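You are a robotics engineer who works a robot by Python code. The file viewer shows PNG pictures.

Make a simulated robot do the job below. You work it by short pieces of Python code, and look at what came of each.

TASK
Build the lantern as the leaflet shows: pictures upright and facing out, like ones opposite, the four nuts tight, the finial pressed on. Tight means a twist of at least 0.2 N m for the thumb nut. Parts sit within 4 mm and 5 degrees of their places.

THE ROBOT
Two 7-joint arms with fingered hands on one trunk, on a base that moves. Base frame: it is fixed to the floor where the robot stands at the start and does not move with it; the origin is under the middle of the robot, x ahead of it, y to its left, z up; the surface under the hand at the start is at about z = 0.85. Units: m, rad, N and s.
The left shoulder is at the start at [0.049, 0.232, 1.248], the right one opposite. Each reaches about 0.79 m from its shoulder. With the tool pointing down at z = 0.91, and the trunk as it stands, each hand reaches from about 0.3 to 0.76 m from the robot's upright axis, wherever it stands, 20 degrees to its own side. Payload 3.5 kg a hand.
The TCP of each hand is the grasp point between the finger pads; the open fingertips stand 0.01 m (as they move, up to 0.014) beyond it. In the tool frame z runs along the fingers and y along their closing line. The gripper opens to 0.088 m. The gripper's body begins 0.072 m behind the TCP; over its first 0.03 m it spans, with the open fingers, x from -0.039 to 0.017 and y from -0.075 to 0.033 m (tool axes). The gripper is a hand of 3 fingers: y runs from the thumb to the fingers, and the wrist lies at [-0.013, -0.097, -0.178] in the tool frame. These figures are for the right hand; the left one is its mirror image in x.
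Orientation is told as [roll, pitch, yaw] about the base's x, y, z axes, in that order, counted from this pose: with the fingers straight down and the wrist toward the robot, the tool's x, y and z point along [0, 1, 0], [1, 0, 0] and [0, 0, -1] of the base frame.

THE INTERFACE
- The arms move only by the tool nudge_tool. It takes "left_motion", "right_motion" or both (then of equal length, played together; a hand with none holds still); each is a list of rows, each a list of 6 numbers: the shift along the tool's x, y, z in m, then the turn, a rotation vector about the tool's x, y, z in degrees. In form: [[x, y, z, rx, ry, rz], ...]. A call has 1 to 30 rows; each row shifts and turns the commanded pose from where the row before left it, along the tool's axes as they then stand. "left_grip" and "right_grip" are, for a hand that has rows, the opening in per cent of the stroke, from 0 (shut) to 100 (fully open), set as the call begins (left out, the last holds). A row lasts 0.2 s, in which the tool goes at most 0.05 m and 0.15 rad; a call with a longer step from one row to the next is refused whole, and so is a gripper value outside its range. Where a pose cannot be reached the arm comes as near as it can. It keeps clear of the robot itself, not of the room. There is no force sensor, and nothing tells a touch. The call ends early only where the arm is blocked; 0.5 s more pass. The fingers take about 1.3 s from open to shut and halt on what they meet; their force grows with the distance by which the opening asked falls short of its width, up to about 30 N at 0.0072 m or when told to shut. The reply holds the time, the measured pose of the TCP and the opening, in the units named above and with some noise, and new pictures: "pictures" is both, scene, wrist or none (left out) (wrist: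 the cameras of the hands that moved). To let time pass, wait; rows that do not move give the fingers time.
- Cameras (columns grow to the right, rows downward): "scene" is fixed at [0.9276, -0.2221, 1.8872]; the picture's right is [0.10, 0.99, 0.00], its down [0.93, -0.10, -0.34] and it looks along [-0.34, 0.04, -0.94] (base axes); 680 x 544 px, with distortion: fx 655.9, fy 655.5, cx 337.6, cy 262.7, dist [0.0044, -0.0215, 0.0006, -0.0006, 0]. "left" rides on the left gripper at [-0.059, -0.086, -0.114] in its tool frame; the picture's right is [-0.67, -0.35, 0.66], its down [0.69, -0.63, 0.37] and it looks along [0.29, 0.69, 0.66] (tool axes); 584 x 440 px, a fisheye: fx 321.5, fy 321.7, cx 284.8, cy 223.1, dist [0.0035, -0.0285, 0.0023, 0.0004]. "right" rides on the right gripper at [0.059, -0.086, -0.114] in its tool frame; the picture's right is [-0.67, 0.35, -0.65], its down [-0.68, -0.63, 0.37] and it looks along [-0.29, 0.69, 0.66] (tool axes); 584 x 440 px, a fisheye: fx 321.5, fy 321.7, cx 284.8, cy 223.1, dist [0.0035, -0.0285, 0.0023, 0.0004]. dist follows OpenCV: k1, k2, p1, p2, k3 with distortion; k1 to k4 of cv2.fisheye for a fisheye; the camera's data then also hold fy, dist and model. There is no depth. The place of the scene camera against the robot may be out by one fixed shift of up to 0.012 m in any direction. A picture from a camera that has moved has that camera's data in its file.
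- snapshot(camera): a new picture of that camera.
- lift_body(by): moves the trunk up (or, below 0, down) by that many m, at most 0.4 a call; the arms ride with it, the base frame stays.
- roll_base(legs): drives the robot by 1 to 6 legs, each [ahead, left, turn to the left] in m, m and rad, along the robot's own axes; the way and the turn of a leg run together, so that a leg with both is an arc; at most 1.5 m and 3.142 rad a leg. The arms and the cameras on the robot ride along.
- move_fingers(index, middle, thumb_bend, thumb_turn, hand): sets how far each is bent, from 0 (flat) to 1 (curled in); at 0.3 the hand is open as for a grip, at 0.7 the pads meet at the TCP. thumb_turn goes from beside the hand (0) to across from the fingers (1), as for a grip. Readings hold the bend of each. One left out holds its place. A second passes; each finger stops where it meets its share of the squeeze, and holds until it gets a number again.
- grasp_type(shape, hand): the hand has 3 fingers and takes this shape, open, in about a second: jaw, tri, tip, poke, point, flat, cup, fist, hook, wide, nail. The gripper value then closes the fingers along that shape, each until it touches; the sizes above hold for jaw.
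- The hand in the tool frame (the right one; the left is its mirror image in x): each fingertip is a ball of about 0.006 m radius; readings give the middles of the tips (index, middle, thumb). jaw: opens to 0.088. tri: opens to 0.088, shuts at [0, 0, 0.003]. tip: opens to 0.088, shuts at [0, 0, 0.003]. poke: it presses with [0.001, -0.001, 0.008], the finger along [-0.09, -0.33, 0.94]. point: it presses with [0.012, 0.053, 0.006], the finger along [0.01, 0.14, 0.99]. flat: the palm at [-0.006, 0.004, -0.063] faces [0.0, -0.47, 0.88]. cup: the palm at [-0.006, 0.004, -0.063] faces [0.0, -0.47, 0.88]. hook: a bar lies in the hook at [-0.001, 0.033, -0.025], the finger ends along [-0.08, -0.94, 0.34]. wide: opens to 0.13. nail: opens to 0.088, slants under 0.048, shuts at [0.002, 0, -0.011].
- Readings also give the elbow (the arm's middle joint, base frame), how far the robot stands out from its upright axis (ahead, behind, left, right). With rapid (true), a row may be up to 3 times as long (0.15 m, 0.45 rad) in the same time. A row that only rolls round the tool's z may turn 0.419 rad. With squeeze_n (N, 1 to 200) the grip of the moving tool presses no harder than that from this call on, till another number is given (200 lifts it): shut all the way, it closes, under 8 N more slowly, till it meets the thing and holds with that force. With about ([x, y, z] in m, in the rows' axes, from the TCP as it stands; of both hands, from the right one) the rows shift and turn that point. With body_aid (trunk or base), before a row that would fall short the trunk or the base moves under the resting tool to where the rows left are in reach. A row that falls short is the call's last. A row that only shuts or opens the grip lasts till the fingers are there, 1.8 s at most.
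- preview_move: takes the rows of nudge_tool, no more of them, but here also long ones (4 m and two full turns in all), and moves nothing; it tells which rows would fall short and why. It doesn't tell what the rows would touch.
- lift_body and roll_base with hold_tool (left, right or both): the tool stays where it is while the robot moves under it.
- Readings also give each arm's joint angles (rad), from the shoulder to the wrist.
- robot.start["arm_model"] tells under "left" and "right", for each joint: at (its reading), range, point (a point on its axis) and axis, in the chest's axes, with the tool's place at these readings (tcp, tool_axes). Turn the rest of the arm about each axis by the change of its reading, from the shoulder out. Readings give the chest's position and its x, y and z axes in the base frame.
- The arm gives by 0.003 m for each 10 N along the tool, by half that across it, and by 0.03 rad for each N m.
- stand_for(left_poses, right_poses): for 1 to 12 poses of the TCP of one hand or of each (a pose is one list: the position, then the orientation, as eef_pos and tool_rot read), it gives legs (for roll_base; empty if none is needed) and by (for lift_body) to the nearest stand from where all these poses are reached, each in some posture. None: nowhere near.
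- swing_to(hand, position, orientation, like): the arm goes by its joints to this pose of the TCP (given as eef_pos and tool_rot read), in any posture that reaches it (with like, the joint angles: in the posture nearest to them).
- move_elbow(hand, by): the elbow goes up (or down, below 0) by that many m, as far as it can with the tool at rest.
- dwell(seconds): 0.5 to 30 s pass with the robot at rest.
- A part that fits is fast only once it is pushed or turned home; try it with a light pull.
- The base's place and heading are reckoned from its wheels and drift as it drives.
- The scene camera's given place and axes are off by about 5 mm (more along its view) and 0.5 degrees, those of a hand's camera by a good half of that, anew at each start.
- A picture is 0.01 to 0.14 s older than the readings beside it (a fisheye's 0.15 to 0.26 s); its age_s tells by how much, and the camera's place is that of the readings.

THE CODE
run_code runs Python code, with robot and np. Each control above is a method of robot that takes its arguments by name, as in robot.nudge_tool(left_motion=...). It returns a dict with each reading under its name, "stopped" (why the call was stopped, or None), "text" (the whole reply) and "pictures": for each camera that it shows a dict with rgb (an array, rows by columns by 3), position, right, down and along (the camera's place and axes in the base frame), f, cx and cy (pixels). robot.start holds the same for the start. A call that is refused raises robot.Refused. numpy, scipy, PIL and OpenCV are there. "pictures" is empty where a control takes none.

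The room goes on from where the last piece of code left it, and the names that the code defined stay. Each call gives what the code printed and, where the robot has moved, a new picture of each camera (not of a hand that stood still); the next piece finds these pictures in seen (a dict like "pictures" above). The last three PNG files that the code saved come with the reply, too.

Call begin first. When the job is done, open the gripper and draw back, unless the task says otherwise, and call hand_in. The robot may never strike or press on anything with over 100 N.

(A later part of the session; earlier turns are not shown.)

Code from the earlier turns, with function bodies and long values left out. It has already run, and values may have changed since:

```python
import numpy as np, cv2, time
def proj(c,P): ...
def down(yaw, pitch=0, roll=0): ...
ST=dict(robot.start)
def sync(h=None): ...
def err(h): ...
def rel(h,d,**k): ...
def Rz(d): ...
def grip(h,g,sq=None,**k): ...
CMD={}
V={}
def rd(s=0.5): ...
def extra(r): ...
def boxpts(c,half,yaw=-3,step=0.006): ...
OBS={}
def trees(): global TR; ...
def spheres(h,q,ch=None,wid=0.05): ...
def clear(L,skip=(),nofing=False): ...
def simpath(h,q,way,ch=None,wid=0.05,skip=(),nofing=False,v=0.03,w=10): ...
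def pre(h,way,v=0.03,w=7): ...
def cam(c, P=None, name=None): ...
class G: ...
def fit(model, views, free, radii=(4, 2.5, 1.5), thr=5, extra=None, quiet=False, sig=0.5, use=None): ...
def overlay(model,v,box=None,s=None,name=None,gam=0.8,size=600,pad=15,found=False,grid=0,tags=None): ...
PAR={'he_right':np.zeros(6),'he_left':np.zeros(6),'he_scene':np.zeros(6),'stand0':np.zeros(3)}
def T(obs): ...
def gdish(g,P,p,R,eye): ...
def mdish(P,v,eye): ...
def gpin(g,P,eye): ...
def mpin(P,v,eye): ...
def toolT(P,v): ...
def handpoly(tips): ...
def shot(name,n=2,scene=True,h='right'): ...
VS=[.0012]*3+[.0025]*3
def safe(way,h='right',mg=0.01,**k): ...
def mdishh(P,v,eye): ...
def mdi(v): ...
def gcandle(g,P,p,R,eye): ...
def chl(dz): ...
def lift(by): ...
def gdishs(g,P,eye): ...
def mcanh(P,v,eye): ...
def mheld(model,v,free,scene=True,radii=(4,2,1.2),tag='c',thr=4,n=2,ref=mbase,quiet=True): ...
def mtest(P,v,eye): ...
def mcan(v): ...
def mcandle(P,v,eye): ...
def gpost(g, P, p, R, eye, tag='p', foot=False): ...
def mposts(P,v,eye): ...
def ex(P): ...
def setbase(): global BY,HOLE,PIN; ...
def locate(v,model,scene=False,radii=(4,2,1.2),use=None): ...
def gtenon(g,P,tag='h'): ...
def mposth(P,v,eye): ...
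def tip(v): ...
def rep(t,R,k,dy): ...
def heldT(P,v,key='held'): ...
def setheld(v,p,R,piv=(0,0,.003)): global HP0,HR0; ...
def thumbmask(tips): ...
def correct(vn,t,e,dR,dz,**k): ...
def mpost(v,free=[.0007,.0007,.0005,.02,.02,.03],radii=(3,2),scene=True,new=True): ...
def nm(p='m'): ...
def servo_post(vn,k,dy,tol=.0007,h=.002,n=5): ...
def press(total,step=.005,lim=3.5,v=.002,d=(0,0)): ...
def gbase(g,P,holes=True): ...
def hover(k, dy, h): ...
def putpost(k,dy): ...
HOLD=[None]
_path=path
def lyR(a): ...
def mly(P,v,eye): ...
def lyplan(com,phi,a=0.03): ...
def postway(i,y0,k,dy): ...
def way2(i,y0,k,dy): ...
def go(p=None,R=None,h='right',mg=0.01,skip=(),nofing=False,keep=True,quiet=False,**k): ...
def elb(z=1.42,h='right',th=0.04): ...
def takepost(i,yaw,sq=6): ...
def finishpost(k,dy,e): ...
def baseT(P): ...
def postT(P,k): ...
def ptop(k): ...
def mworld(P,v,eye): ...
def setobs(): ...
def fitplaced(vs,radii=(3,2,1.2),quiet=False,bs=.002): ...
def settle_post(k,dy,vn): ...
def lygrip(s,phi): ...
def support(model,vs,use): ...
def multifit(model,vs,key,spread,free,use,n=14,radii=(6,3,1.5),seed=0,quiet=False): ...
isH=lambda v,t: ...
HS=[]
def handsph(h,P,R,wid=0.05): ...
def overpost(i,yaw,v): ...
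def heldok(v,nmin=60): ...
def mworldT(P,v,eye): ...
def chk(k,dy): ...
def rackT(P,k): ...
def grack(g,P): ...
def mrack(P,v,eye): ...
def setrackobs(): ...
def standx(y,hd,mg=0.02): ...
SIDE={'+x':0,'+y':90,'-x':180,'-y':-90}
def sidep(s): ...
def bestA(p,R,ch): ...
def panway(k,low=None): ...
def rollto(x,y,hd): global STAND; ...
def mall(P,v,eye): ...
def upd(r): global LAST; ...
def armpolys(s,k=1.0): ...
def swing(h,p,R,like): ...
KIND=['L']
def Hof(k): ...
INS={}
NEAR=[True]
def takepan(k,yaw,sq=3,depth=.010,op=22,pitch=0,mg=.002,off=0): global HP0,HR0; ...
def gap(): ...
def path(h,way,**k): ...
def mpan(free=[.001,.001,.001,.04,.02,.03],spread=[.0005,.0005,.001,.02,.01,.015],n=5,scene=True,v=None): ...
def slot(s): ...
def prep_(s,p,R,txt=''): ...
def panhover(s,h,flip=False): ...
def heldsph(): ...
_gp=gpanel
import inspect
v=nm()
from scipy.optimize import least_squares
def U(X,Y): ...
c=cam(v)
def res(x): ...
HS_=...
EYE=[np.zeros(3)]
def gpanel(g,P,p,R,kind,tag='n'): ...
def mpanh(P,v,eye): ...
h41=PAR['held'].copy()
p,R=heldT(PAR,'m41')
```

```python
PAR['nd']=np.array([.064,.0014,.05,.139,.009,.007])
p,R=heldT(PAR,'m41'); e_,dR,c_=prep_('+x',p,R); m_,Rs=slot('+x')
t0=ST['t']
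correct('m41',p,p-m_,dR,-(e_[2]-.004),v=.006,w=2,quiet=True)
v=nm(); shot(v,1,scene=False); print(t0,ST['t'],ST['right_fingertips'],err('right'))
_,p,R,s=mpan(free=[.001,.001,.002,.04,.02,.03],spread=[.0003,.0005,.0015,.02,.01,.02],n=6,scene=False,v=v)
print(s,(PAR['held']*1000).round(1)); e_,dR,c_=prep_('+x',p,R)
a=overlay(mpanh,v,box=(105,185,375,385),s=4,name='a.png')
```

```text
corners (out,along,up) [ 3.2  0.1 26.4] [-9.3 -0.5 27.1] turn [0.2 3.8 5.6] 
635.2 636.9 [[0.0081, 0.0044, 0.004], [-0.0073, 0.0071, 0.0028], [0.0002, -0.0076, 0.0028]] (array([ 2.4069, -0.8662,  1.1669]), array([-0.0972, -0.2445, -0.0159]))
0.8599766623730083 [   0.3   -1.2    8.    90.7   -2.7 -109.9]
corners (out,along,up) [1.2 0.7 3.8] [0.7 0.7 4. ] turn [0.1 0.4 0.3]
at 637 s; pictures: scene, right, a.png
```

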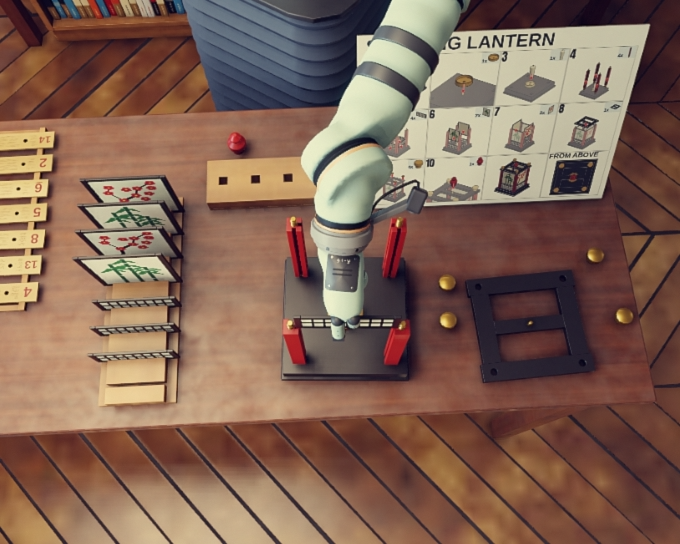

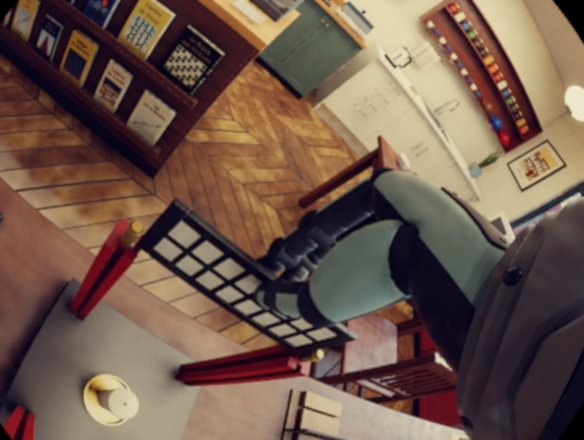

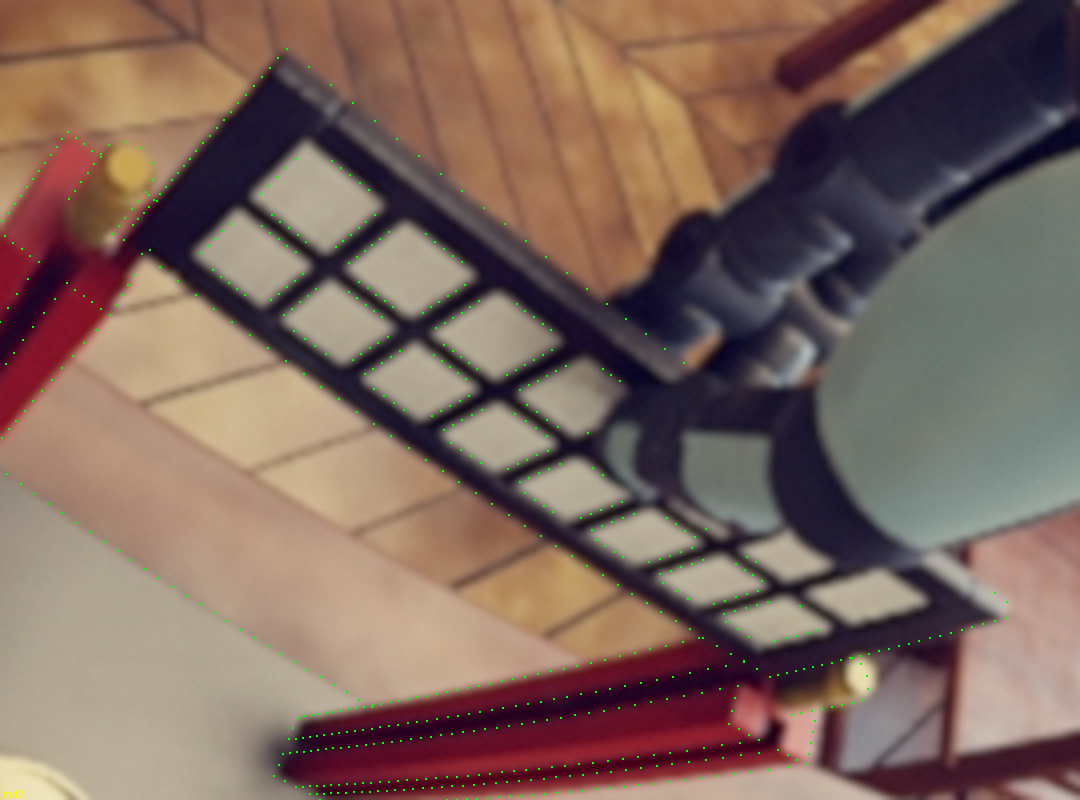

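```python
def pstep(s,dz,gain=1.,rot=True,scene=False,show=True,box=(105,185,375,385),n=4,**k):
    # correct by the last fit, go dz, and fit anew
    global v,p,R,e_,dR,c_
    m_,Rs=slot(s); k.setdefault('v',.002)
    correct(v,p,(p-m_)*gain,dR if rot else np.eye(3),dz,quiet=True,**k)
    v=nm(); shot(v,1,scene=scene); print(ST['t'],'err',err('right')[0].round(1),'gap',round(gap(),4))
    _,p,R,su=mpan(free=[.001,.001,.002,.04,.02,.03],spread=[.0003,.0005,.0015,.02,.01,.02],n=n,scene=scene,v=v)
    print(v,round(su,2),(PAR['held']*1000).round(1)); e_,dR,c_=prep_(s,p,R)
    if show: overlay(mpanh,v,box=box,s=4,name='a.png')
pstep('+x',-.002,rot=False,scene=True)
```

```text
638.0 err [2.4 0.3 2. ] gap 0.0134
m43 0.83 [   0.4   -1.3    7.8   90.4   -1.1 -111.3]
corners (out,along,up) [-0.1  0.6  2.2] [-0.9  0.6  2.5] turn [0.1 0.4 0.4]
at 638 s; pictures: scene, a.png
```

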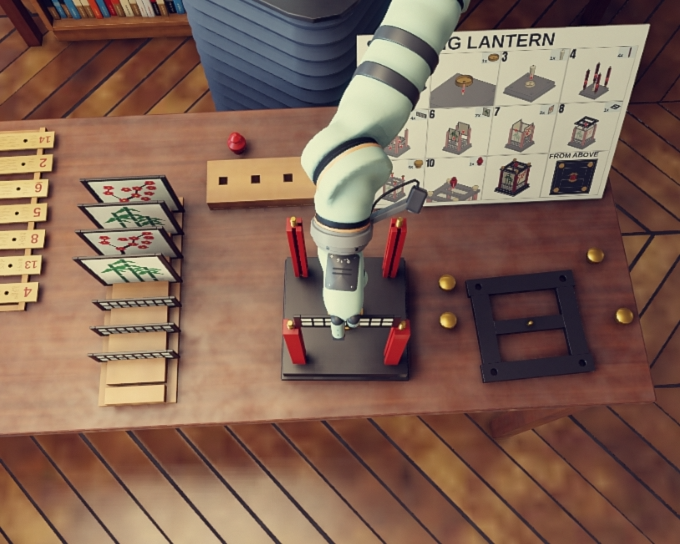

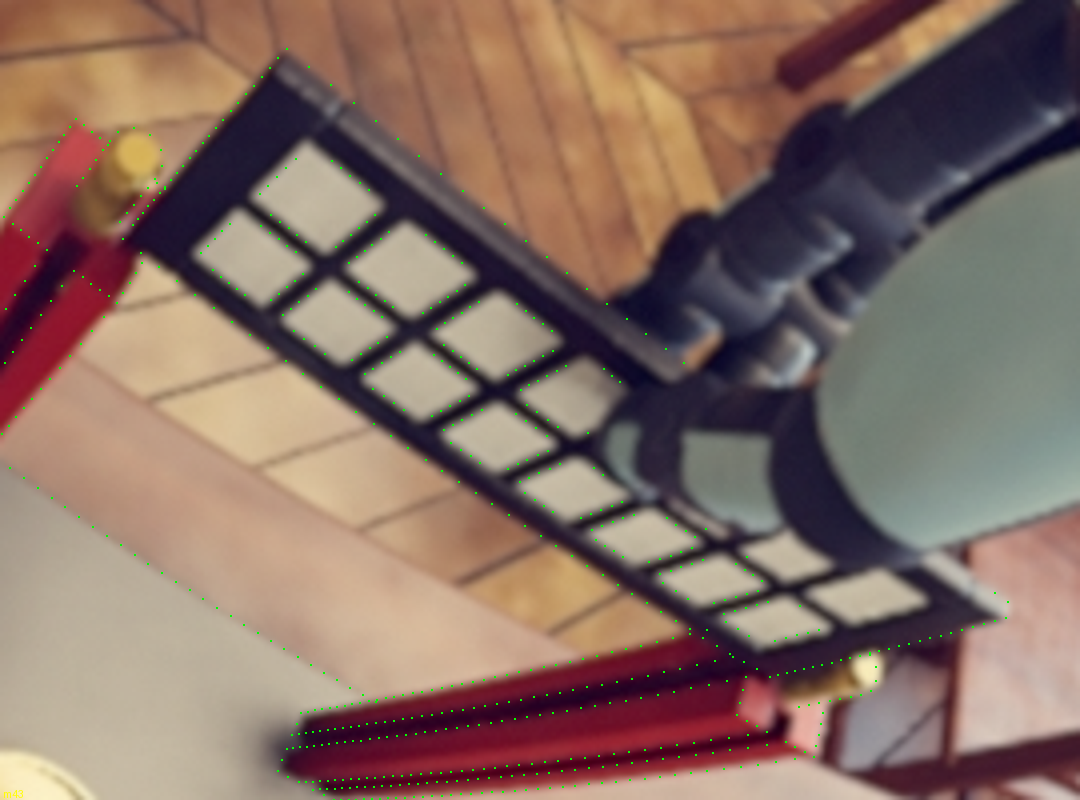

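```python
pstep('+x',-.007,gain=.7,rot=True,scene=True)
```

```text
639.6 err [2.3 0.9 2.1] gap 0.0134
m44 0.85 [   0.3   -1.3    7.9   90.9   -2.2 -112.2]
corners (out,along,up) [ 0.3  0.4 -3.9] [ 0.6  0.4 -3.9] turn [ 0.   0.4 -0.1]
at 640 s; pictures: scene, right, a.png
```

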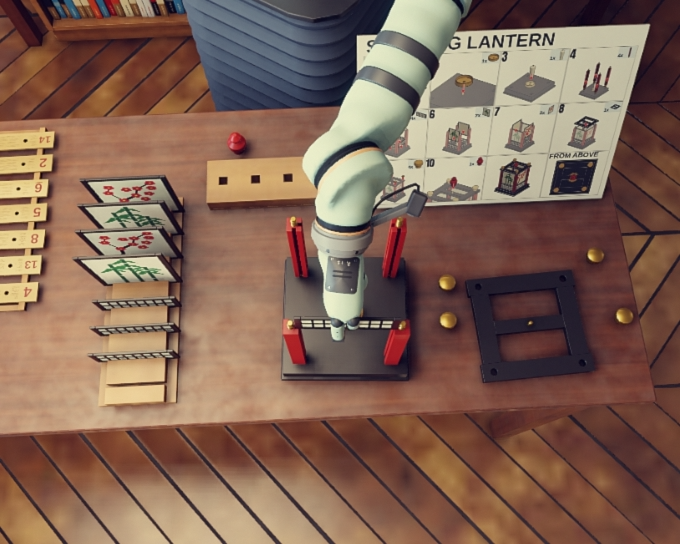

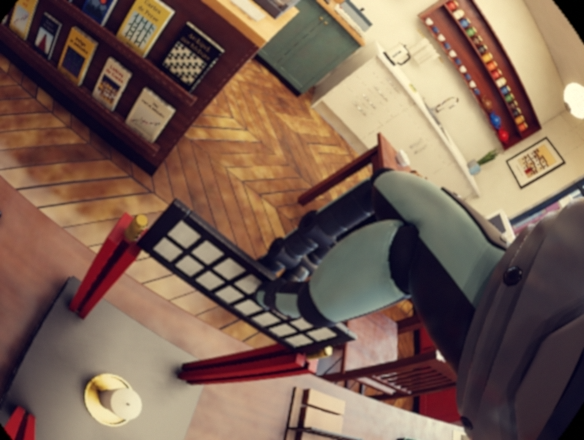

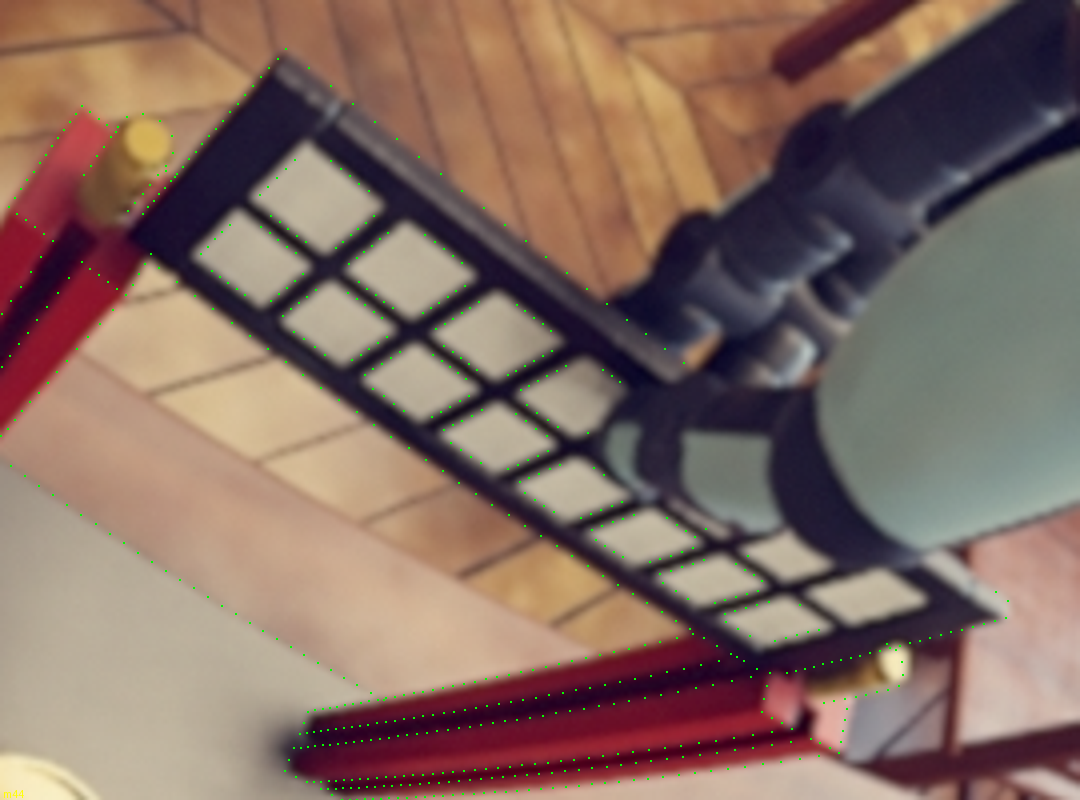

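```python
setobs(); print(list(OBS.keys()), len(HS))
p0,R0=CMD['right']; print(p0,np.degrees(ST['right_tool_rot']),ST['right_joint angles'],ST['right_elbow'])
for dz in (.04,.08,.12,.14,.16,.175,.186):
    print(dz, simpath('right',np.array(ST['right_joint angles']),[(p0-[0,0,dz],R0)],wid=.02))
```

```text
['leaf', 'candle', 'P++', 'rack', 'base', 'P+-', 'P-+', 'P--', 'kL0', 'kL1', 'kL2', 'kN0', 'kN1', 'kN2', 'kN3'] 27
[ 0.7252 -0.1868  1.1165] [  0.4584  -4.5264 -12.4673] [1.895, 0.244, 2.14, 1.754, 1.576, 0.75, 2.332] [0.368, -0.0511, 1.3657]
0.04 {'mm': 0.37, 'm6': 0.73, 'n6': 0.71, 'cl': (-0.003, 'held', 'P+-'), 'ez': 1.33, 'qend': array([1.8 , 0.23, 2.19, 1.75, 1.73, 0.71, 2.27])}
0.08 {'mm': 0.34, 'm6': 0.72, 'n6': 0.69, 'cl': (-0.003, 'held', 'P+-'), 'ez': 1.3, 'qend': array([1.72, 0.21, 2.23, 1.72, 1.86, 0.69, 2.24])}
0.12 {'mm': 0.31, 'm6': 0.73, 'n6': 0.66, 'cl': (-0.003, 'held', 'P++'), 'ez': 1.27, 'qend': array([1.62, 0.19, 2.25, 1.68, 1.97, 0.66, 2.23])}
0.14 {'mm': 0.3, 'm6': 0.72, 'n6': 0.65, 'cl': (-0.003, 'held', 'P+-'), 'ez': 1.26, 'qend': array([1.57, 0.18, 2.26, 1.65, 2.03, 0.65, 2.22])}
0.16 {'mm': 0.29, 'm6': 0.72, 'n6': 0.63, 'cl': (-0.003, 'held', 'P++'), 'ez': 1.24, 'qend': array([1.53, 0.17, 2.27, 1.61, 2.07, 0.63, 2.23])}
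0.175 {'mm': 0.29, 'm6': 0.73, 'n6': 0.62, 'cl': (-0.003, 'held', 'P++'), 'ez': 1.23, 'qend': array([1.49, 0.17, 2.28, 1.59, 2.11, 0.62, 2.24])}
0.186 {'mm': 0.28, 'm6': 0.72, 'n6': 0.6, 'cl': (-0.003, 'held', 'P++'), 'ez': 1.22, 'qend': array([1.46, 0.16, 2.28, 1.57, 2.13, 0.6 , 2.24])}
at 640 s; pictures: none, as the robot has not moved
```

```python
HS[:]=[]
for dz in (.04,.08,.12,.14,.16,.175,.186):
    o=simpath('right',np.array(ST['right_joint angles']),[(p0-[0,0,dz],R0)],wid=.02); print(dz,o['cl'],o['ez'])
L=spheres('right',np.array(ST['right_joint angles']),wid=.02); print(type(L), len(L))
for l in L[:60]: print(l)
```

```text
0.04 (0.041, 'fing', 'P+-') 1.33
0.08 (0.032, 'palm', 'P+-') 1.3
0.12 (0.019, 'palm', 'P+-') 1.27
0.14 (0.017, 'cam', 'P-+') 1.26
0.16 (0.015, 'cam', 'P-+') 1.24
0.175 (0.012, 'fore', 'P-+') 1.23
0.186 (0.007, 'fore', 'P-+') 1.22
<class 'list'> 36
(array([ 0.2123, -0.2982,  1.2941]), 0.06, 'upper')
(array([ 0.2345, -0.2625,  1.3041]), 0.06, 'upper')
(array([ 0.2568, -0.2269,  1.3141]), 0.06, 'upper')
(array([ 0.2791, -0.1912,  1.3241]), 0.06, 'upper')
(array([ 0.3014, -0.1556,  1.3341]), 0.06, 'upper')
(array([ 0.3237, -0.1199,  1.3441]), 0.06, 'upper')
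(array([ 0.3459, -0.0843,  1.3541]), 0.06, 'upper')
(array([ 0.3682, -0.0486,  1.3641]), 0.06, 'upper')
(array([ 0.3682, -0.0486,  1.3641]), 0.052, 'fore')
(array([ 0.4034, -0.067 ,  1.3538]), 0.052, 'fore')
(array([ 0.4386, -0.0855,  1.3435]), 0.052, 'fore')
(array([ 0.4738, -0.1039,  1.3331]), 0.052, 'fore')
(array([ 0.509 , -0.1224,  1.3228]), 0.052, 'fore')
(array([ 0.5442, -0.1408,  1.3124]), 0.052, 'fore')
(array([ 0.5794, -0.1593,  1.3021]), 0.052, 'fore')
(array([ 0.6145, -0.1777,  1.2917]), 0.052, 'fore')
(array([ 0.6145, -0.1777,  1.2917]), 0.048, 'wrist')
(array([ 0.6325, -0.1815,  1.2712]), 0.048, 'wrist')
(array([ 0.6504, -0.1852,  1.2507]), 0.048, 'wrist')
(array([ 0.6545, -0.1854,  1.2471]), 0.043, 'flange')
(array([ 0.6765, -0.189 ,  1.2188]), 0.033, 'palm')
(array([ 0.7194, -0.1983,  1.2103]), 0.03, 'palm')
(array([ 0.6414, -0.1096,  1.2353]), 0.022, 'cam')
(array([ 0.6441, -0.14  ,  1.2459]), 0.018, 'cam')
(array([ 0.7427, -0.1863,  1.1218]), 0.007, 'fing')
(array([ 0.7513, -0.1884,  1.1426]), 0.009, 'fing')
(array([ 0.7568, -0.1898,  1.1651]), 0.01, 'fing')
(array([ 0.7494, -0.1884,  1.1845]), 0.011, 'fing')
(array([ 0.7397, -0.2   ,  1.1217]), 0.007, 'fing')
(array([ 0.7483, -0.2021,  1.1424]), 0.009, 'fing')
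(array([ 0.7538, -0.2035,  1.165 ]), 0.01, 'fing')
(array([ 0.7464, -0.202 ,  1.1844]), 0.011, 'fing')
(array([ 0.7104, -0.1843,  1.1202]), 0.007, 'thumb')
(array([ 0.702 , -0.1826,  1.1385]), 0.009, 'thumb')
(array([ 0.6919, -0.1836,  1.1598]), 0.012, 'thumb')
(array([ 0.6875, -0.1849,  1.1845]), 0.018, 'thumb')
at 640 s; pictures: none, as the robot has not moved
```

```python
pstep('+x',-.02,gain=.5,rot=False,v=.005,show=False)
if abs(PAR['held'][2]-.0079)<.003:
    pstep('+x',-.05,gain=.5,rot=False,v=.008,show=False)
if abs(PAR['held'][2]-.0079)<.003:
    elb(1.40,th=.03)
    pstep('+x',-.05,gain=.5,rot=False,v=.008)
print(ST['right_elbow'],clear(spheres('right',np.array(ST['right_joint angles']),wid=.02)))
```

```text
STOP None | err [1.8 1.3 3. ] [  0.   -4.6 -12.4] at [0.7268, -0.1857, 1.0995] [  0.5  -4.5 -12.5]
{"right joints allow a turn about the tool's z of": [0.349, -2.793]} [1.852, 0.234, 2.159, 1.758, 1.649, 0.74, 2.302]
Traceback (most recent call last):
  File "code121", line 2, in <module>
    pstep('+x',-.02,gain=.5,rot=False,v=.005,show=False)
    ~~~~~^^^^^^^^^^^^^^^^^^^^^^^^^^^^^^^^^^^^^^^^^^^^^^^
  File "code117", line 6, in pstep
    correct(v,p,(p-m_)*gain,dR if rot else np.eye(3),dz,quiet=True,**k)
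    ~~~~~~~^^^^^^^^^^^^^^^^^^^^^^^^^^^^^^^^^^^^^^^^^^^^^^^^^^^^^^^^^^^^
  File "code57", line 3, in correct
    tp,_=seenpose(vn); p0,Ra=CMD['right']; return mv('right',p0+(dR-np.eye(3))@(tp-t)+[-e[0],-e[1],dz],dR@Ra,**k)
                                                  ~~^^^^^^^^^^^^^^^^^^^^^^^^^^^^^^^^^^^^^^^^^^^^^^^^^^^^^^^^^^^^^
  File "code105", line 4, in path
    r=_path(h,way,**k)
RuntimeError: stopped
at 641 s; pictures: scene, right
```

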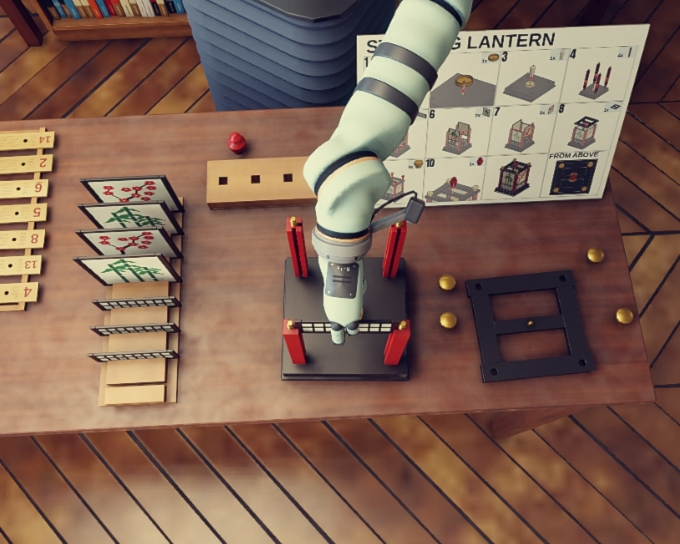

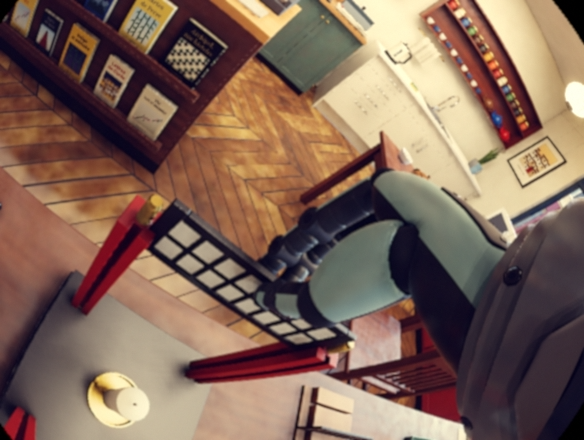

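```python
print(ST['text'][:1500])
v=nm(); shot(v,1,scene=False)
_,p,R,su=mpan(free=[.001,.001,.002,.04,.02,.03],spread=[.0003,.0005,.0015,.02,.01,.02],n=4,scene=False,v=v)
print(v,round(su,2),(PAR['held']*1000).round(1)); e_,dR,c_=prep_('+x',p,R)
```

```text
t: 0.0
left_eef_pos: [0.4021, -0.0503, 1.2097]
left_tool_rot: [-0.001, 0.001, 0.0]
left_grip_width: 0.0876
left_shape: jaw
left_bend: [0.3, 0.3, 0.3, 0.97]
left_fingertips: [[-0.0052, 0.0494, 0.0015], [0.0088, 0.0496, 0.0029], [0.0003, -0.0498, 0.0008]]
left_joint angles: [2.1, 0.618, -1.326, 1.871, 2.059, -1.911, 2.332]
left_elbow: [0.3128, 0.2539, 1.3989]
right_eef_pos: [0.3355, -0.4001, 1.2241]
right_tool_rot: [0.0, 0.002, 0.001]
right_grip_width: 0.0876
right_shape: jaw
right_bend: [0.3, 0.3, 0.3, 0.97]
right_fingertips: [[0.0044, 0.0487, 0.0017], [-0.0086, 0.05, 0.0024], [0.0007, -0.0502, 0.001]]
right_joint angles: [2.672, 0.175, 2.028, 2.257, 0.997, 1.466, 0.929]
right_elbow: [0.2051, -0.1404, 1.4929]
trunk travel left (down, up): [-0.298, 0.156]
robot x, y, heading: [0.0003, -0.0015, 0.001]
stands out: [0.466, 0.23, 0.314, 0.469]
chest position: [-0.0065, -0.001, 1.2221]
chest axes: [[0.9976, 0.0, -0.0686], [0.0, 1.0, 0.0006], [0.0686, -0.0006, 0.9976]]
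m45 0.88 [   0.3   -1.4    7.6   50.1    9.7 -114.8]
corners (out,along,up) [  0.9   0.6 -24.4] [  0.7   0.6 -23.1] turn [ 0.6 -2.   0.1]
at 641 s; pictures: scene
```

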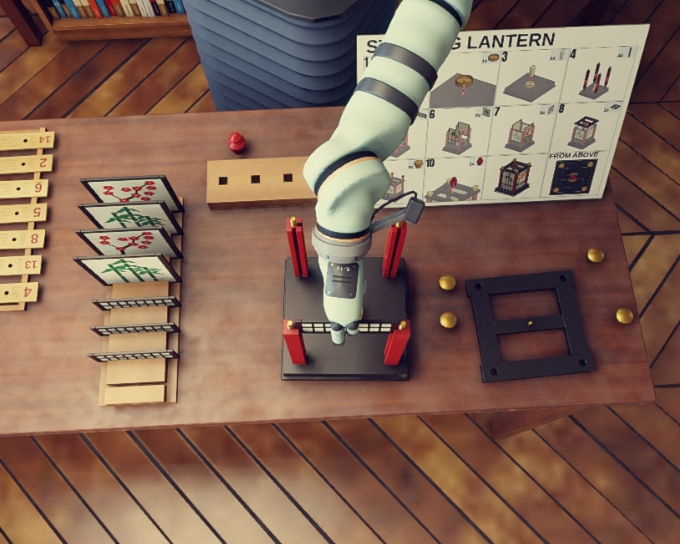

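```python
import dis
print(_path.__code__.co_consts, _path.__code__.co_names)
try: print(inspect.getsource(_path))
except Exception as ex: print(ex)
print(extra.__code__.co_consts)
m_,Rs=slot('+x'); print((Rs.T@(p+R[:,2]*.045-m_)*1000).round(1))
```

```text
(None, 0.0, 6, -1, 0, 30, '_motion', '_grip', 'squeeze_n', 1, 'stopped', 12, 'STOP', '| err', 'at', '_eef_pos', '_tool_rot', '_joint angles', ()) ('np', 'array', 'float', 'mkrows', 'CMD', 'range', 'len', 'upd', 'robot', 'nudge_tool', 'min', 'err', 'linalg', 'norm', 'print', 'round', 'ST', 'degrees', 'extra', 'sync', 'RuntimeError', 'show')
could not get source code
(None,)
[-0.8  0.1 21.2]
at 641 s; pictures: none, as the robot has not moved
```

```python
import types
Rc_=R0.copy()
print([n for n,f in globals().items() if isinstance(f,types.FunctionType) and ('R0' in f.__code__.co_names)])
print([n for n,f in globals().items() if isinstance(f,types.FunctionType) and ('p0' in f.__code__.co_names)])
R0=np.array([[0,1,0],[1,0,0],[0,0,-1.]])
print(CMD['right'])
CMD['right']=(np.array([.7250,-.1870,1.0965]),Rc_)
print(err('right'))
sync('left') if np.abs(err('left')[1]).max()>2 else None
print(err('left'))
# names that helper functions read as globals: never reuse them as scratch
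used=set()
for n,f in list(globals().items()):
    if isinstance(f,types.FunctionType):
        st_=[f.__code__]
        while st_:
            c0=st_.pop(); st_+=[k for k in c0.co_consts if isinstance(k,types.CodeType)]
            used|={i.argval for i in dis.get_instructions(c0) if i.opname=='LOAD_GLOBAL'}
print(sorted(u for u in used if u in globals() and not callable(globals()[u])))
```

```text
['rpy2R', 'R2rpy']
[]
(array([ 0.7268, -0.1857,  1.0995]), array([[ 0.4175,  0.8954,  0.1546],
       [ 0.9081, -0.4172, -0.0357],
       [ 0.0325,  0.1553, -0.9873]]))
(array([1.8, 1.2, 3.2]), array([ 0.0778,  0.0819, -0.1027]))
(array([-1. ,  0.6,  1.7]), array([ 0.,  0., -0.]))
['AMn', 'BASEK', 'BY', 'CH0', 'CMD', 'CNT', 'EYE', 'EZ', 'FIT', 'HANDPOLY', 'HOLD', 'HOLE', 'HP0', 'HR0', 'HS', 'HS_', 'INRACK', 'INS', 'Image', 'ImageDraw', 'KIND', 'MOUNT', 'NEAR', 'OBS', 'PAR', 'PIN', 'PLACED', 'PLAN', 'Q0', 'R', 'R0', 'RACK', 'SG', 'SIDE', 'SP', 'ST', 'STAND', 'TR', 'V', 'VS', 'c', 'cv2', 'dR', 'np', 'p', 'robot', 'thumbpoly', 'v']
at 641 s; pictures: none, as the robot has not moved
```

```python
def pslide(s,dz,gain=.7,show=False,n=3,**k):
    # in the grooves: steer the grip point, no turn
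    global v,p,R,e_,dR,c_
    m_,Rs=slot(s); k.setdefault('v',.008); H=Hof(KIND[0]); e=p+R[:,2]*(H-.005)-m_
    rel('right',[-e[0]*gain,-e[1]*gain,dz],quiet=True,**k)
    v=nm(); shot(v,1,scene=False)
    _,p,R,su=mpan(free=[.001,.001,.002,.04,.02,.03],spread=[.0003,.0005,.0015,.02,.01,.02],n=n,scene=False,v=v)
    print(v,ST['t'],'err',err('right')[0].round(1),round(su,2),(PAR['held']*1000).round(1),'top',(Rs.T@(p+R[:,2]*(H-.005)-m_)*1000).round(1)); e_,dR,c_=prep_(s,p,R)
    if show: overlay(mpanh,v,size=900,name='a.png')
    return su
hz=PAR['held'][2]
pslide('+x',-.04)
if abs(PAR['held'][2]-hz)<.003:
    elb(1.40,th=.03); pslide('+x',-.045)
if abs(PAR['held'][2]-hz)<.003:
    elb(1.36,th=.03); pslide('+x',-.035)
print(ST['right_elbow'],clear(spheres('right',np.array(ST['right_joint angles']),wid=.02)))
```

```text
m46 643.6 err [ 1.9 -0.2  3.9] 0.91 [   0.6   -1.3    8.4   63.7   44.9 -102.6] top [  0.6  -1.2 -20.6]
corners (out,along,up) [  1.    1.1 -68.7] [  2.1   0.9 -62.3] turn [ 2.9 -1.2 -0.5] 
m47 646.8 err [ 3.9 -0.8  1.8] 0.91 [   0.1   -1.6    7.7   80.5   -5.8 -112.3] top [  1.4   0.3 -66.1]
corners (out,along,up) [   1.5    0.4 -111.2] [   1.9    0.4 -111. ] turn [ 0.1 -0.3 -0.2] 
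m48 649.9 err [ 3.   0.4 -0.1] 0.92 [  -0.1   -1.     8.4   66.2   17.5 -125.9] top [  -0.    -0.3 -100.3]
corners (out,along,up) [   1.6    0.6 -146.5] [   0.3    0.6 -144. ] turn [ 1.1 -1.2  0.6] 
[0.3995, -0.0588, 1.3004] (0.018, 'palm', 'P+-')
at 650 s; pictures: scene, right
```

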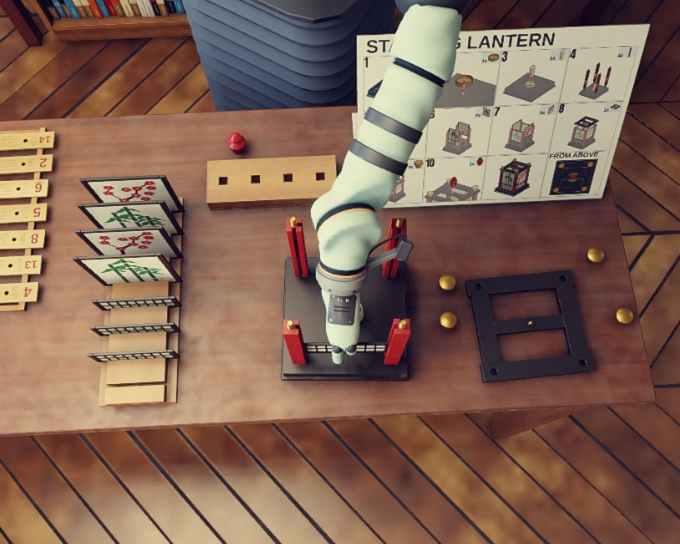

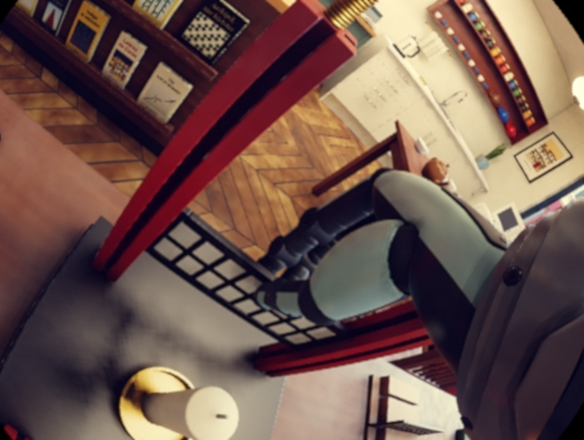

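```python
o=simpath('right',np.array(ST['right_joint angles']),[(CMD['right'][0]-[0,0,.025],CMD['right'][1])],wid=.02); print(o)
assert o['cl'][0]>.012
pslide('+x',-.025,v=.005)
HOLD[0]=None; grip('right',18); rd(.5)
INS['+xL']=('L',0.); NEAR[0]=False
v=nm(); shot(v,2,scene=True); V[v]['polys']=handpoly(V[v]['tips'])
fit(mpanh,[v],{'v_'+v:VS},quiet=True,use=lambda v,t:t[:1]!='s')
a=overlay(mpanh,v,box=(60,170,400,420),s=3,name='a.png')
```

```text
{'mm': 0.13, 'm6': 0.49, 'n6': 0.49, 'cl': (0.014, 'cam', 'P-+'), 'ez': 1.27, 'qend': array([1.62, 0.28, 2.44, 1.61, 2.18, 0.49, 2.03])}
m49 651.8 err [1.5 1.6 2.7] 0.9 [   0.1   -0.9    8.3   70.2   12.8 -120.6] top [   0.1   -0.2 -125.6]
corners (out,along,up) [   1.1    0.5 -171.6] [   0.4    0.5 -169.5] turn [ 1.  -0.9  0.3] 
r at [ 0.7256 -0.1845  0.9542] [  0.5  -4.7 -12.6] err [1.4 1.7 2.7] [ 0.1 -0.1 -0.3] w 0.0134 t 653.2
at 654 s; pictures: scene, right, a.png
```

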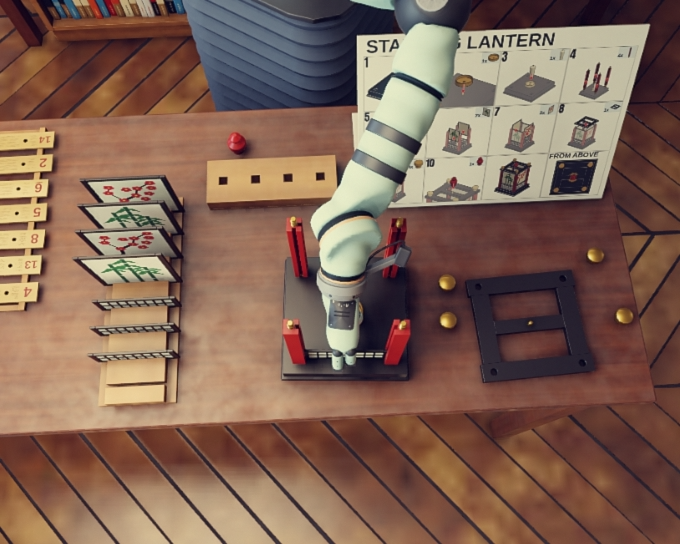

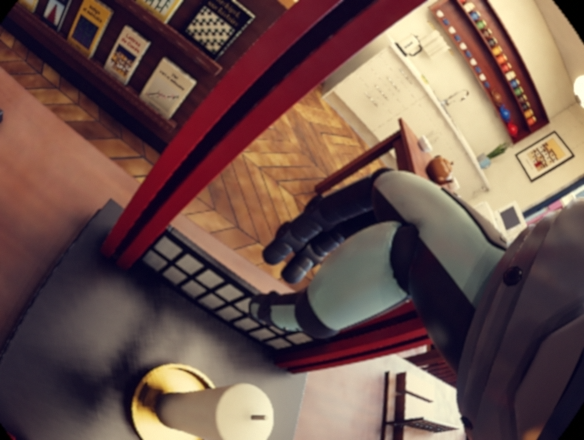

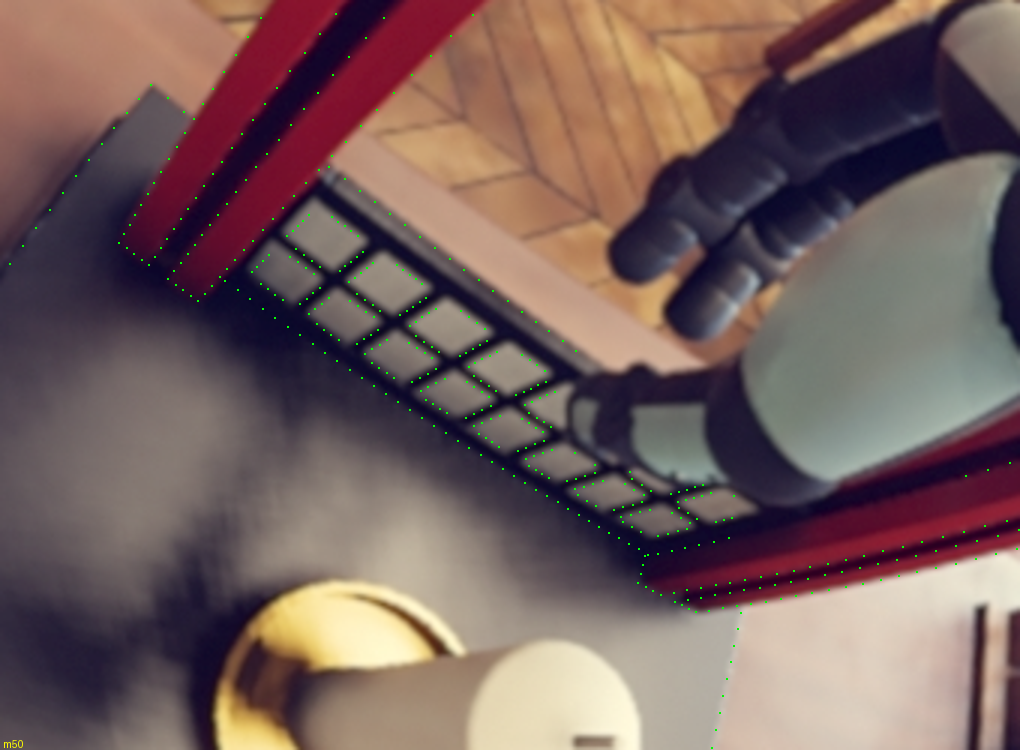

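```python
rel('right',(0,0,.08),v=.012,quiet=True); rel('right',(0,0,.12),v=.02,quiet=True)
elb(1.42)
print(ST['right_joint angles'],ST['right_elbow'],ST['chest position'],ST['trunk travel left (down, up)'])
def insobs():
    for s,(k,z) in INS.items():
        b,Rb=baseT(PAR); Rs=Rb@Rz(SIDE[s[:2]]); H=Hof(k); OBS['I'+s]=boxpts(np.array([.07,0,z+H/2]),(.002,.06,H/2),0,.005)@Rs.T+b
    trees()
insobs()
way=panway('L2'); 
for w_ in way: print(w_[0].round(3))
q_=np.array(ST['right_joint angles'])
for i in range(1,len(way)+1): print(i,simpath('right',q_,way[:i],wid=.02,skip=('kL2',)))
```

```text
[1.988, 0.264, 2.128, 1.763, 1.459, 0.744, 2.372] [0.3633, -0.0528, 1.3917] [-0.0101, -0.2095, 1.2687] [-0.342, 0.112]
[ 0.693 -0.508  1.12 ]
[ 0.693 -0.508  0.899]
[ 0.693 -0.508  1.13 ]
[ 0.63 -0.37  1.15]
[ 0.664 -0.109  1.15 ]
[ 0.664 -0.109  0.955]
1 {'mm': 0.43, 'm6': 1.11, 'n6': 0.74, 'cl': (0.046, 'fing', 'P+-'), 'ez': 1.4, 'qend': array([2.01, 1.16, 2.01, 1.64, 1.51, 1.11, 1.24])}
2 {'mm': 0.03, 'm6': 1.27, 'n6': 0.74, 'cl': (0.012, 'thumb', 'kL1'), 'ez': 1.2, 'qend': array([1.06, 0.91, 2.53, 1.43, 2.14, 1.27, 1.19])}
3 {'mm': 0.03, 'm6': 1.61, 'n6': 0.74, 'cl': (0.012, 'thumb', 'kL1'), 'ez': 1.2, 'qend': array([1.55, 1.  , 1.92, 1.65, 1.59, 1.61, 1.24])}
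4 {'mm': 0.03, 'm6': 1.85, 'n6': 0.74, 'cl': (0.012, 'thumb', 'kL1'), 'ez': 1.2, 'qend': array([1.96, 0.84, 1.91, 1.92, 1.2 , 1.85, 0.43])}
5 {'mm': 0.03, 'm6': 1.89, 'n6': 0.74, 'cl': (0.012, 'thumb', 'kL1'), 'ez': 1.2, 'qend': array([1.97, 0.49, 2.18, 1.52, 1.12, 1.89, 0.47])}
6 {'mm': 0.03, 'm6': 1.89, 'n6': 0.74, 'cl': (0.012, 'thumb', 'kL1'), 'ez': 1.2, 'qend': array([1.56, 0.45, 2.41, 1.4 , 1.53, 1.68, 0.39])}
at 658 s; pictures: scene, right
```

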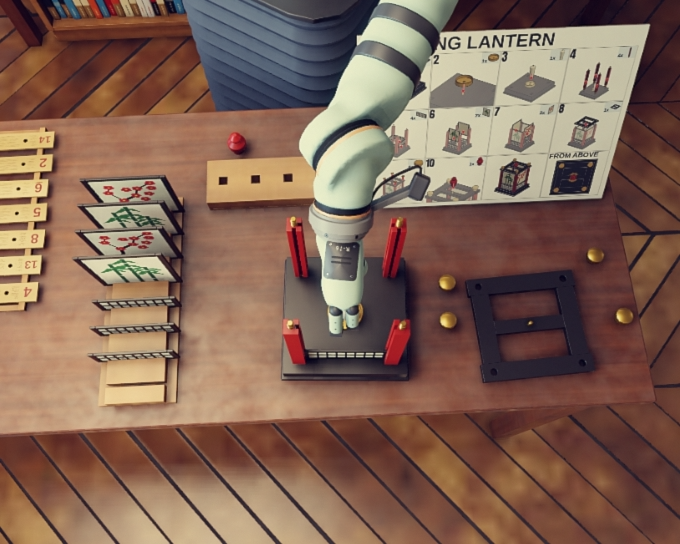

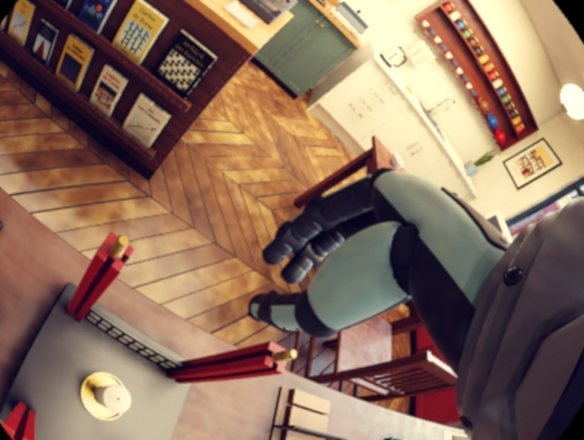

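```python
go([.70,-.36,1.16],down(-5),grip=22); go([.693,-.508,1.06],down(-2.5))
NEAR[0]=True
print(pre('right',[(np.array([.693,-.508,.893]),down(-2.5))]))
print(simpath('right',np.array(ST['right_joint angles']),[(np.array([.693,-.508,.893]),down(-2.5))],wid=.02,skip=('kL2',)))
```

```text
r at [ 0.7015 -0.3609  1.1603] [ 0.  0. -5.] err [ 1.5 -0.9  0.3] w 0.0157 q [2.1 0.7 2.  1.8 1.5 0.9 1.6] elz 1.46 (0.164, 'palm', 'P+-')
r at [ 0.6958 -0.5073  1.0608] [ 0.   0.1 -2.6] err [2.8 0.7 0.8] w 0.0157 q [1.9 1.2 2.2 1.6 1.6 1.  1.1] elz 1.4 (0.153, 'palm', 'kN0')
every row is in reach
None
{'mm': 0.03, 'm6': 1.26, 'n6': 0.85, 'cl': (0.009, 'thumb', 'kL1'), 'ez': 1.19, 'qend': array([1.06, 0.9 , 2.54, 1.44, 2.15, 1.26, 1.19])}
at 663 s; pictures: scene, right
```

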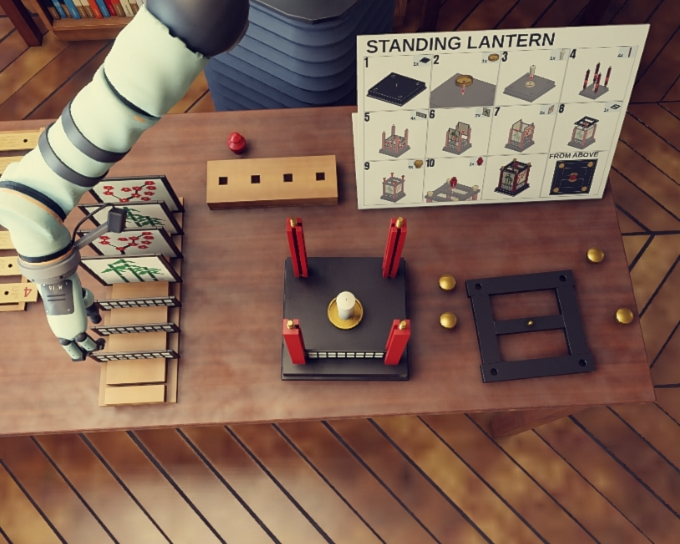

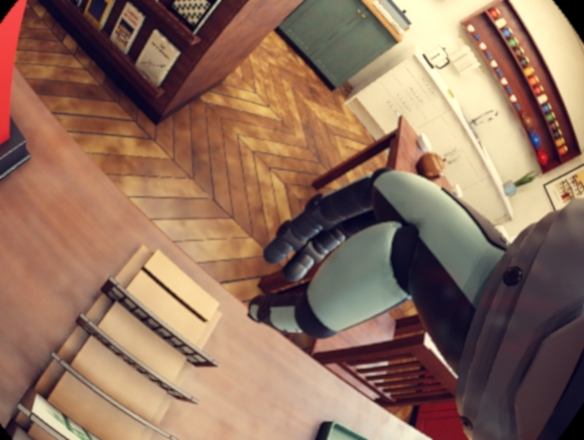

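```python
lift(-.05)
takepan('L2',-2.5,sq=3,depth=.015,op=22)
rel('right',(0,0,.01),v=.003,quiet=True)
v,p,R,su=mpan(scene=False); print(v,su,(PAR['held']*1000).round(1),ST['t'])
a=overlay(mpanh,v,box=(105,165,385,385),s=4,name='a.png')
```

```text
lift None {} [-0.0009, -0.2026, 1.2144]
r at [ 0.6955 -0.5085  0.9275] [ 0.1  0.1 -2.6] err [ 2.4 -0.2 -1.2] w 0.0157 q [1.4 1.1 2.4 1.6 1.9 1.3 1.1] elz 1.23 (0.041, 'cam', 'kN0')
m51 seen-cmd [ 1.1 -1.8 -2.2] [ 0.22 -0.   -0.03] fit 206 0.25
r at [ 0.6944 -0.5061  0.8966] [ 0.1  0.1 -2.6] err [2.2 0.8 1.1] w 0.0157 q [1.2 1.  2.5 1.5 2.  1.3 1.1] elz 1.19 (0.015, 'cam', 'kN0')
m52 seen-cmd [ 1.7  0.  -0.7] [ 0.05  0.04 -0.08] fit 169 0.26
off [0.8 1.5 1.1]
m52 seen-cmd [ 1.9 -1.  -0.9] [ 0.2   0.03 -0.01] fit 184 0.21
off [ 0.4 -0.8  0.1]
r at [ 0.6932 -0.5093  0.895 ] [ 0.   0.1 -2.6] err [ 1.7 -1.2  0.3] [ 0.   0.1 -0.1] w 0.0003 t 669.9
0.0003 [[0.0076, 0.0057, 0.0039], [-0.0057, 0.0066, 0.0031], [0.0004, -0.0066, 0.0029]]
m53 0.8048605902759569 [  0.8  -0.2   2.3 -17.7  -9.5  -9.9] 672.6
at 673 s; pictures: scene, right, left, a.png
```

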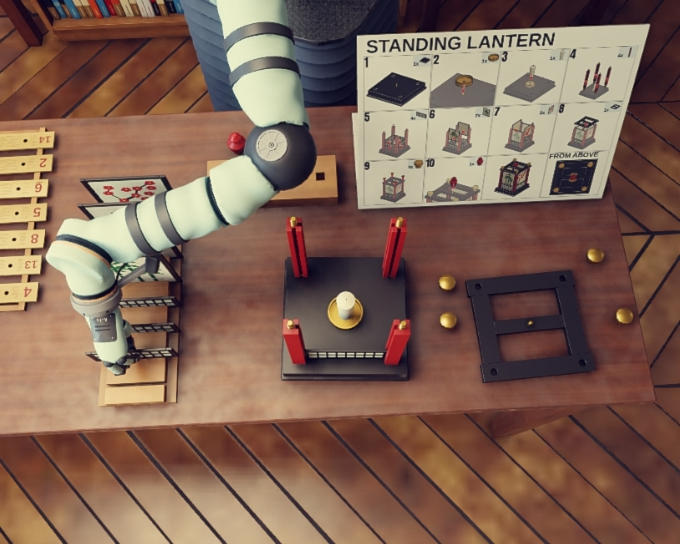

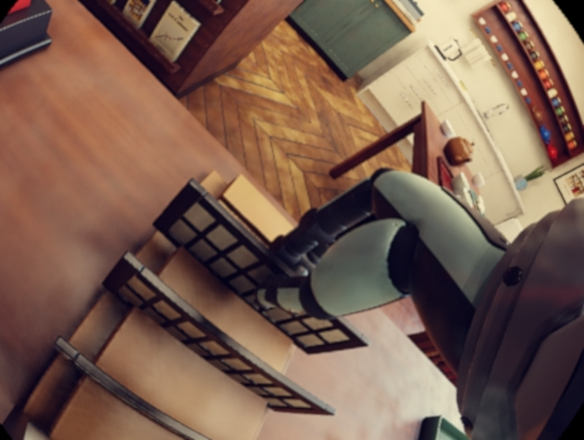

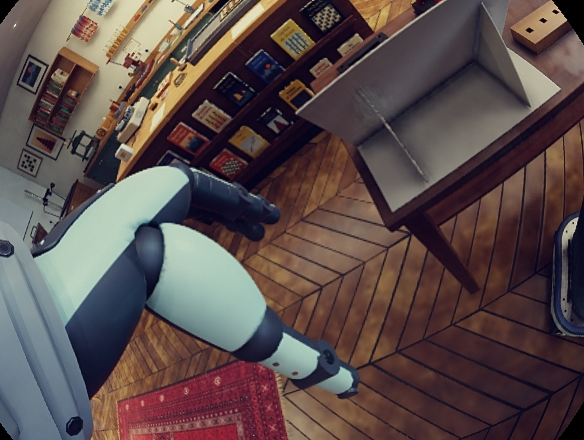

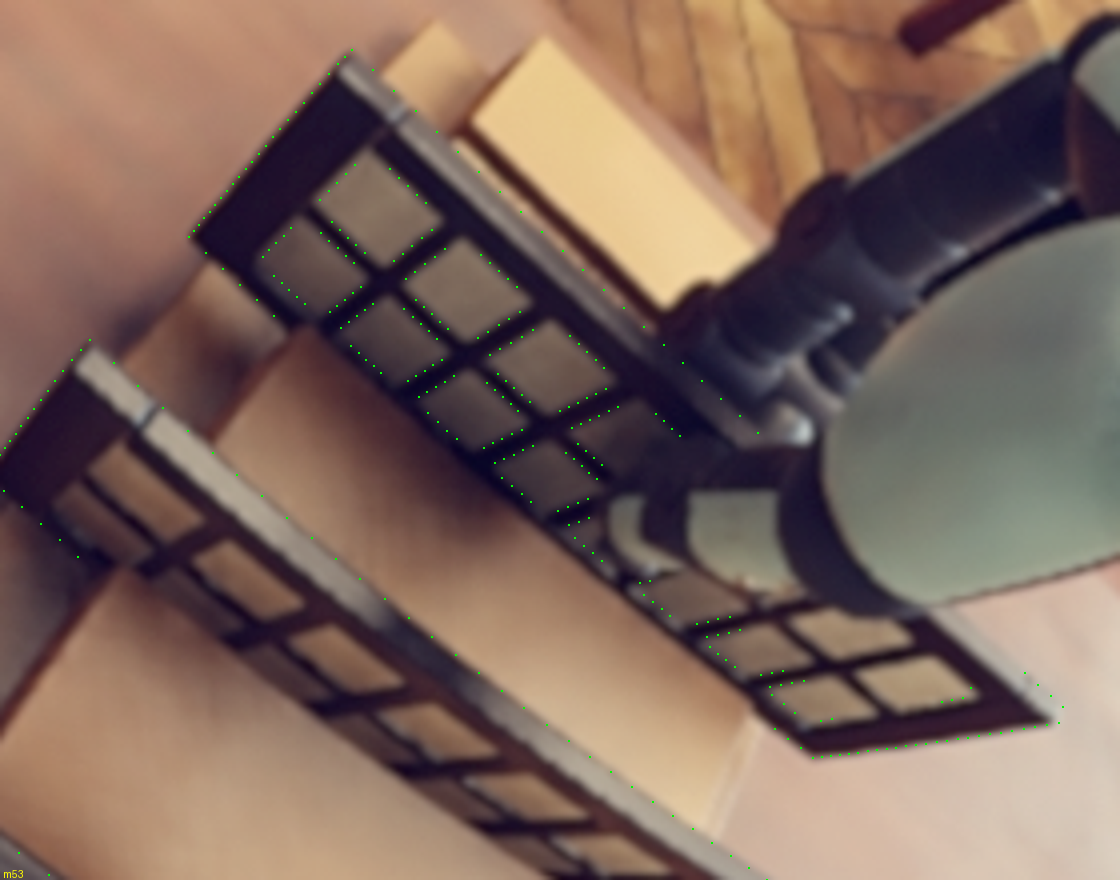

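```python
def chk(n=5,scene=False,big=False):
    global v,p,R
    k=2 if big else 1
    v=nm(); shot(v,1,scene=scene)
    _,p,R,su=mpan(free=[.001,.001,.002,.04,.02,.03],spread=np.array([.0003,.0005,.0015,.02,.01,.02])*k,n=n*k,scene=scene,v=v)
    print(v,ST['t'],round(su,2),(PAR['held']*1000).round(1),'tips y',[t[1] for t in ST['right_fingertips']]); return su
rel('right',(0,0,.025),v=.004,quiet=True); chk()
rel('right',(0,0,.07),v=.015,quiet=True); chk()
lift(.06); chk()
heldsph()
```

```text
m54 674.8 0.56 [  0.5  -0.2   2.4   5.6   7.4 -83.6] tips y [0.0052, 0.0073, -0.0066]
m55 676.6 0.89 [   0.4    0.2    2.7   21.9   17.5 -104.6] tips y [0.0052, 0.0073, -0.0066]
lift None {} [-0.0096, -0.2133, 1.2751]
m56 678.4 0.9 [  0.7   0.1   2.8  31.9  -9.7 -92.9] tips y [0.0052, 0.0073, -0.0066]
at 678 s; pictures: scene, right, left
```

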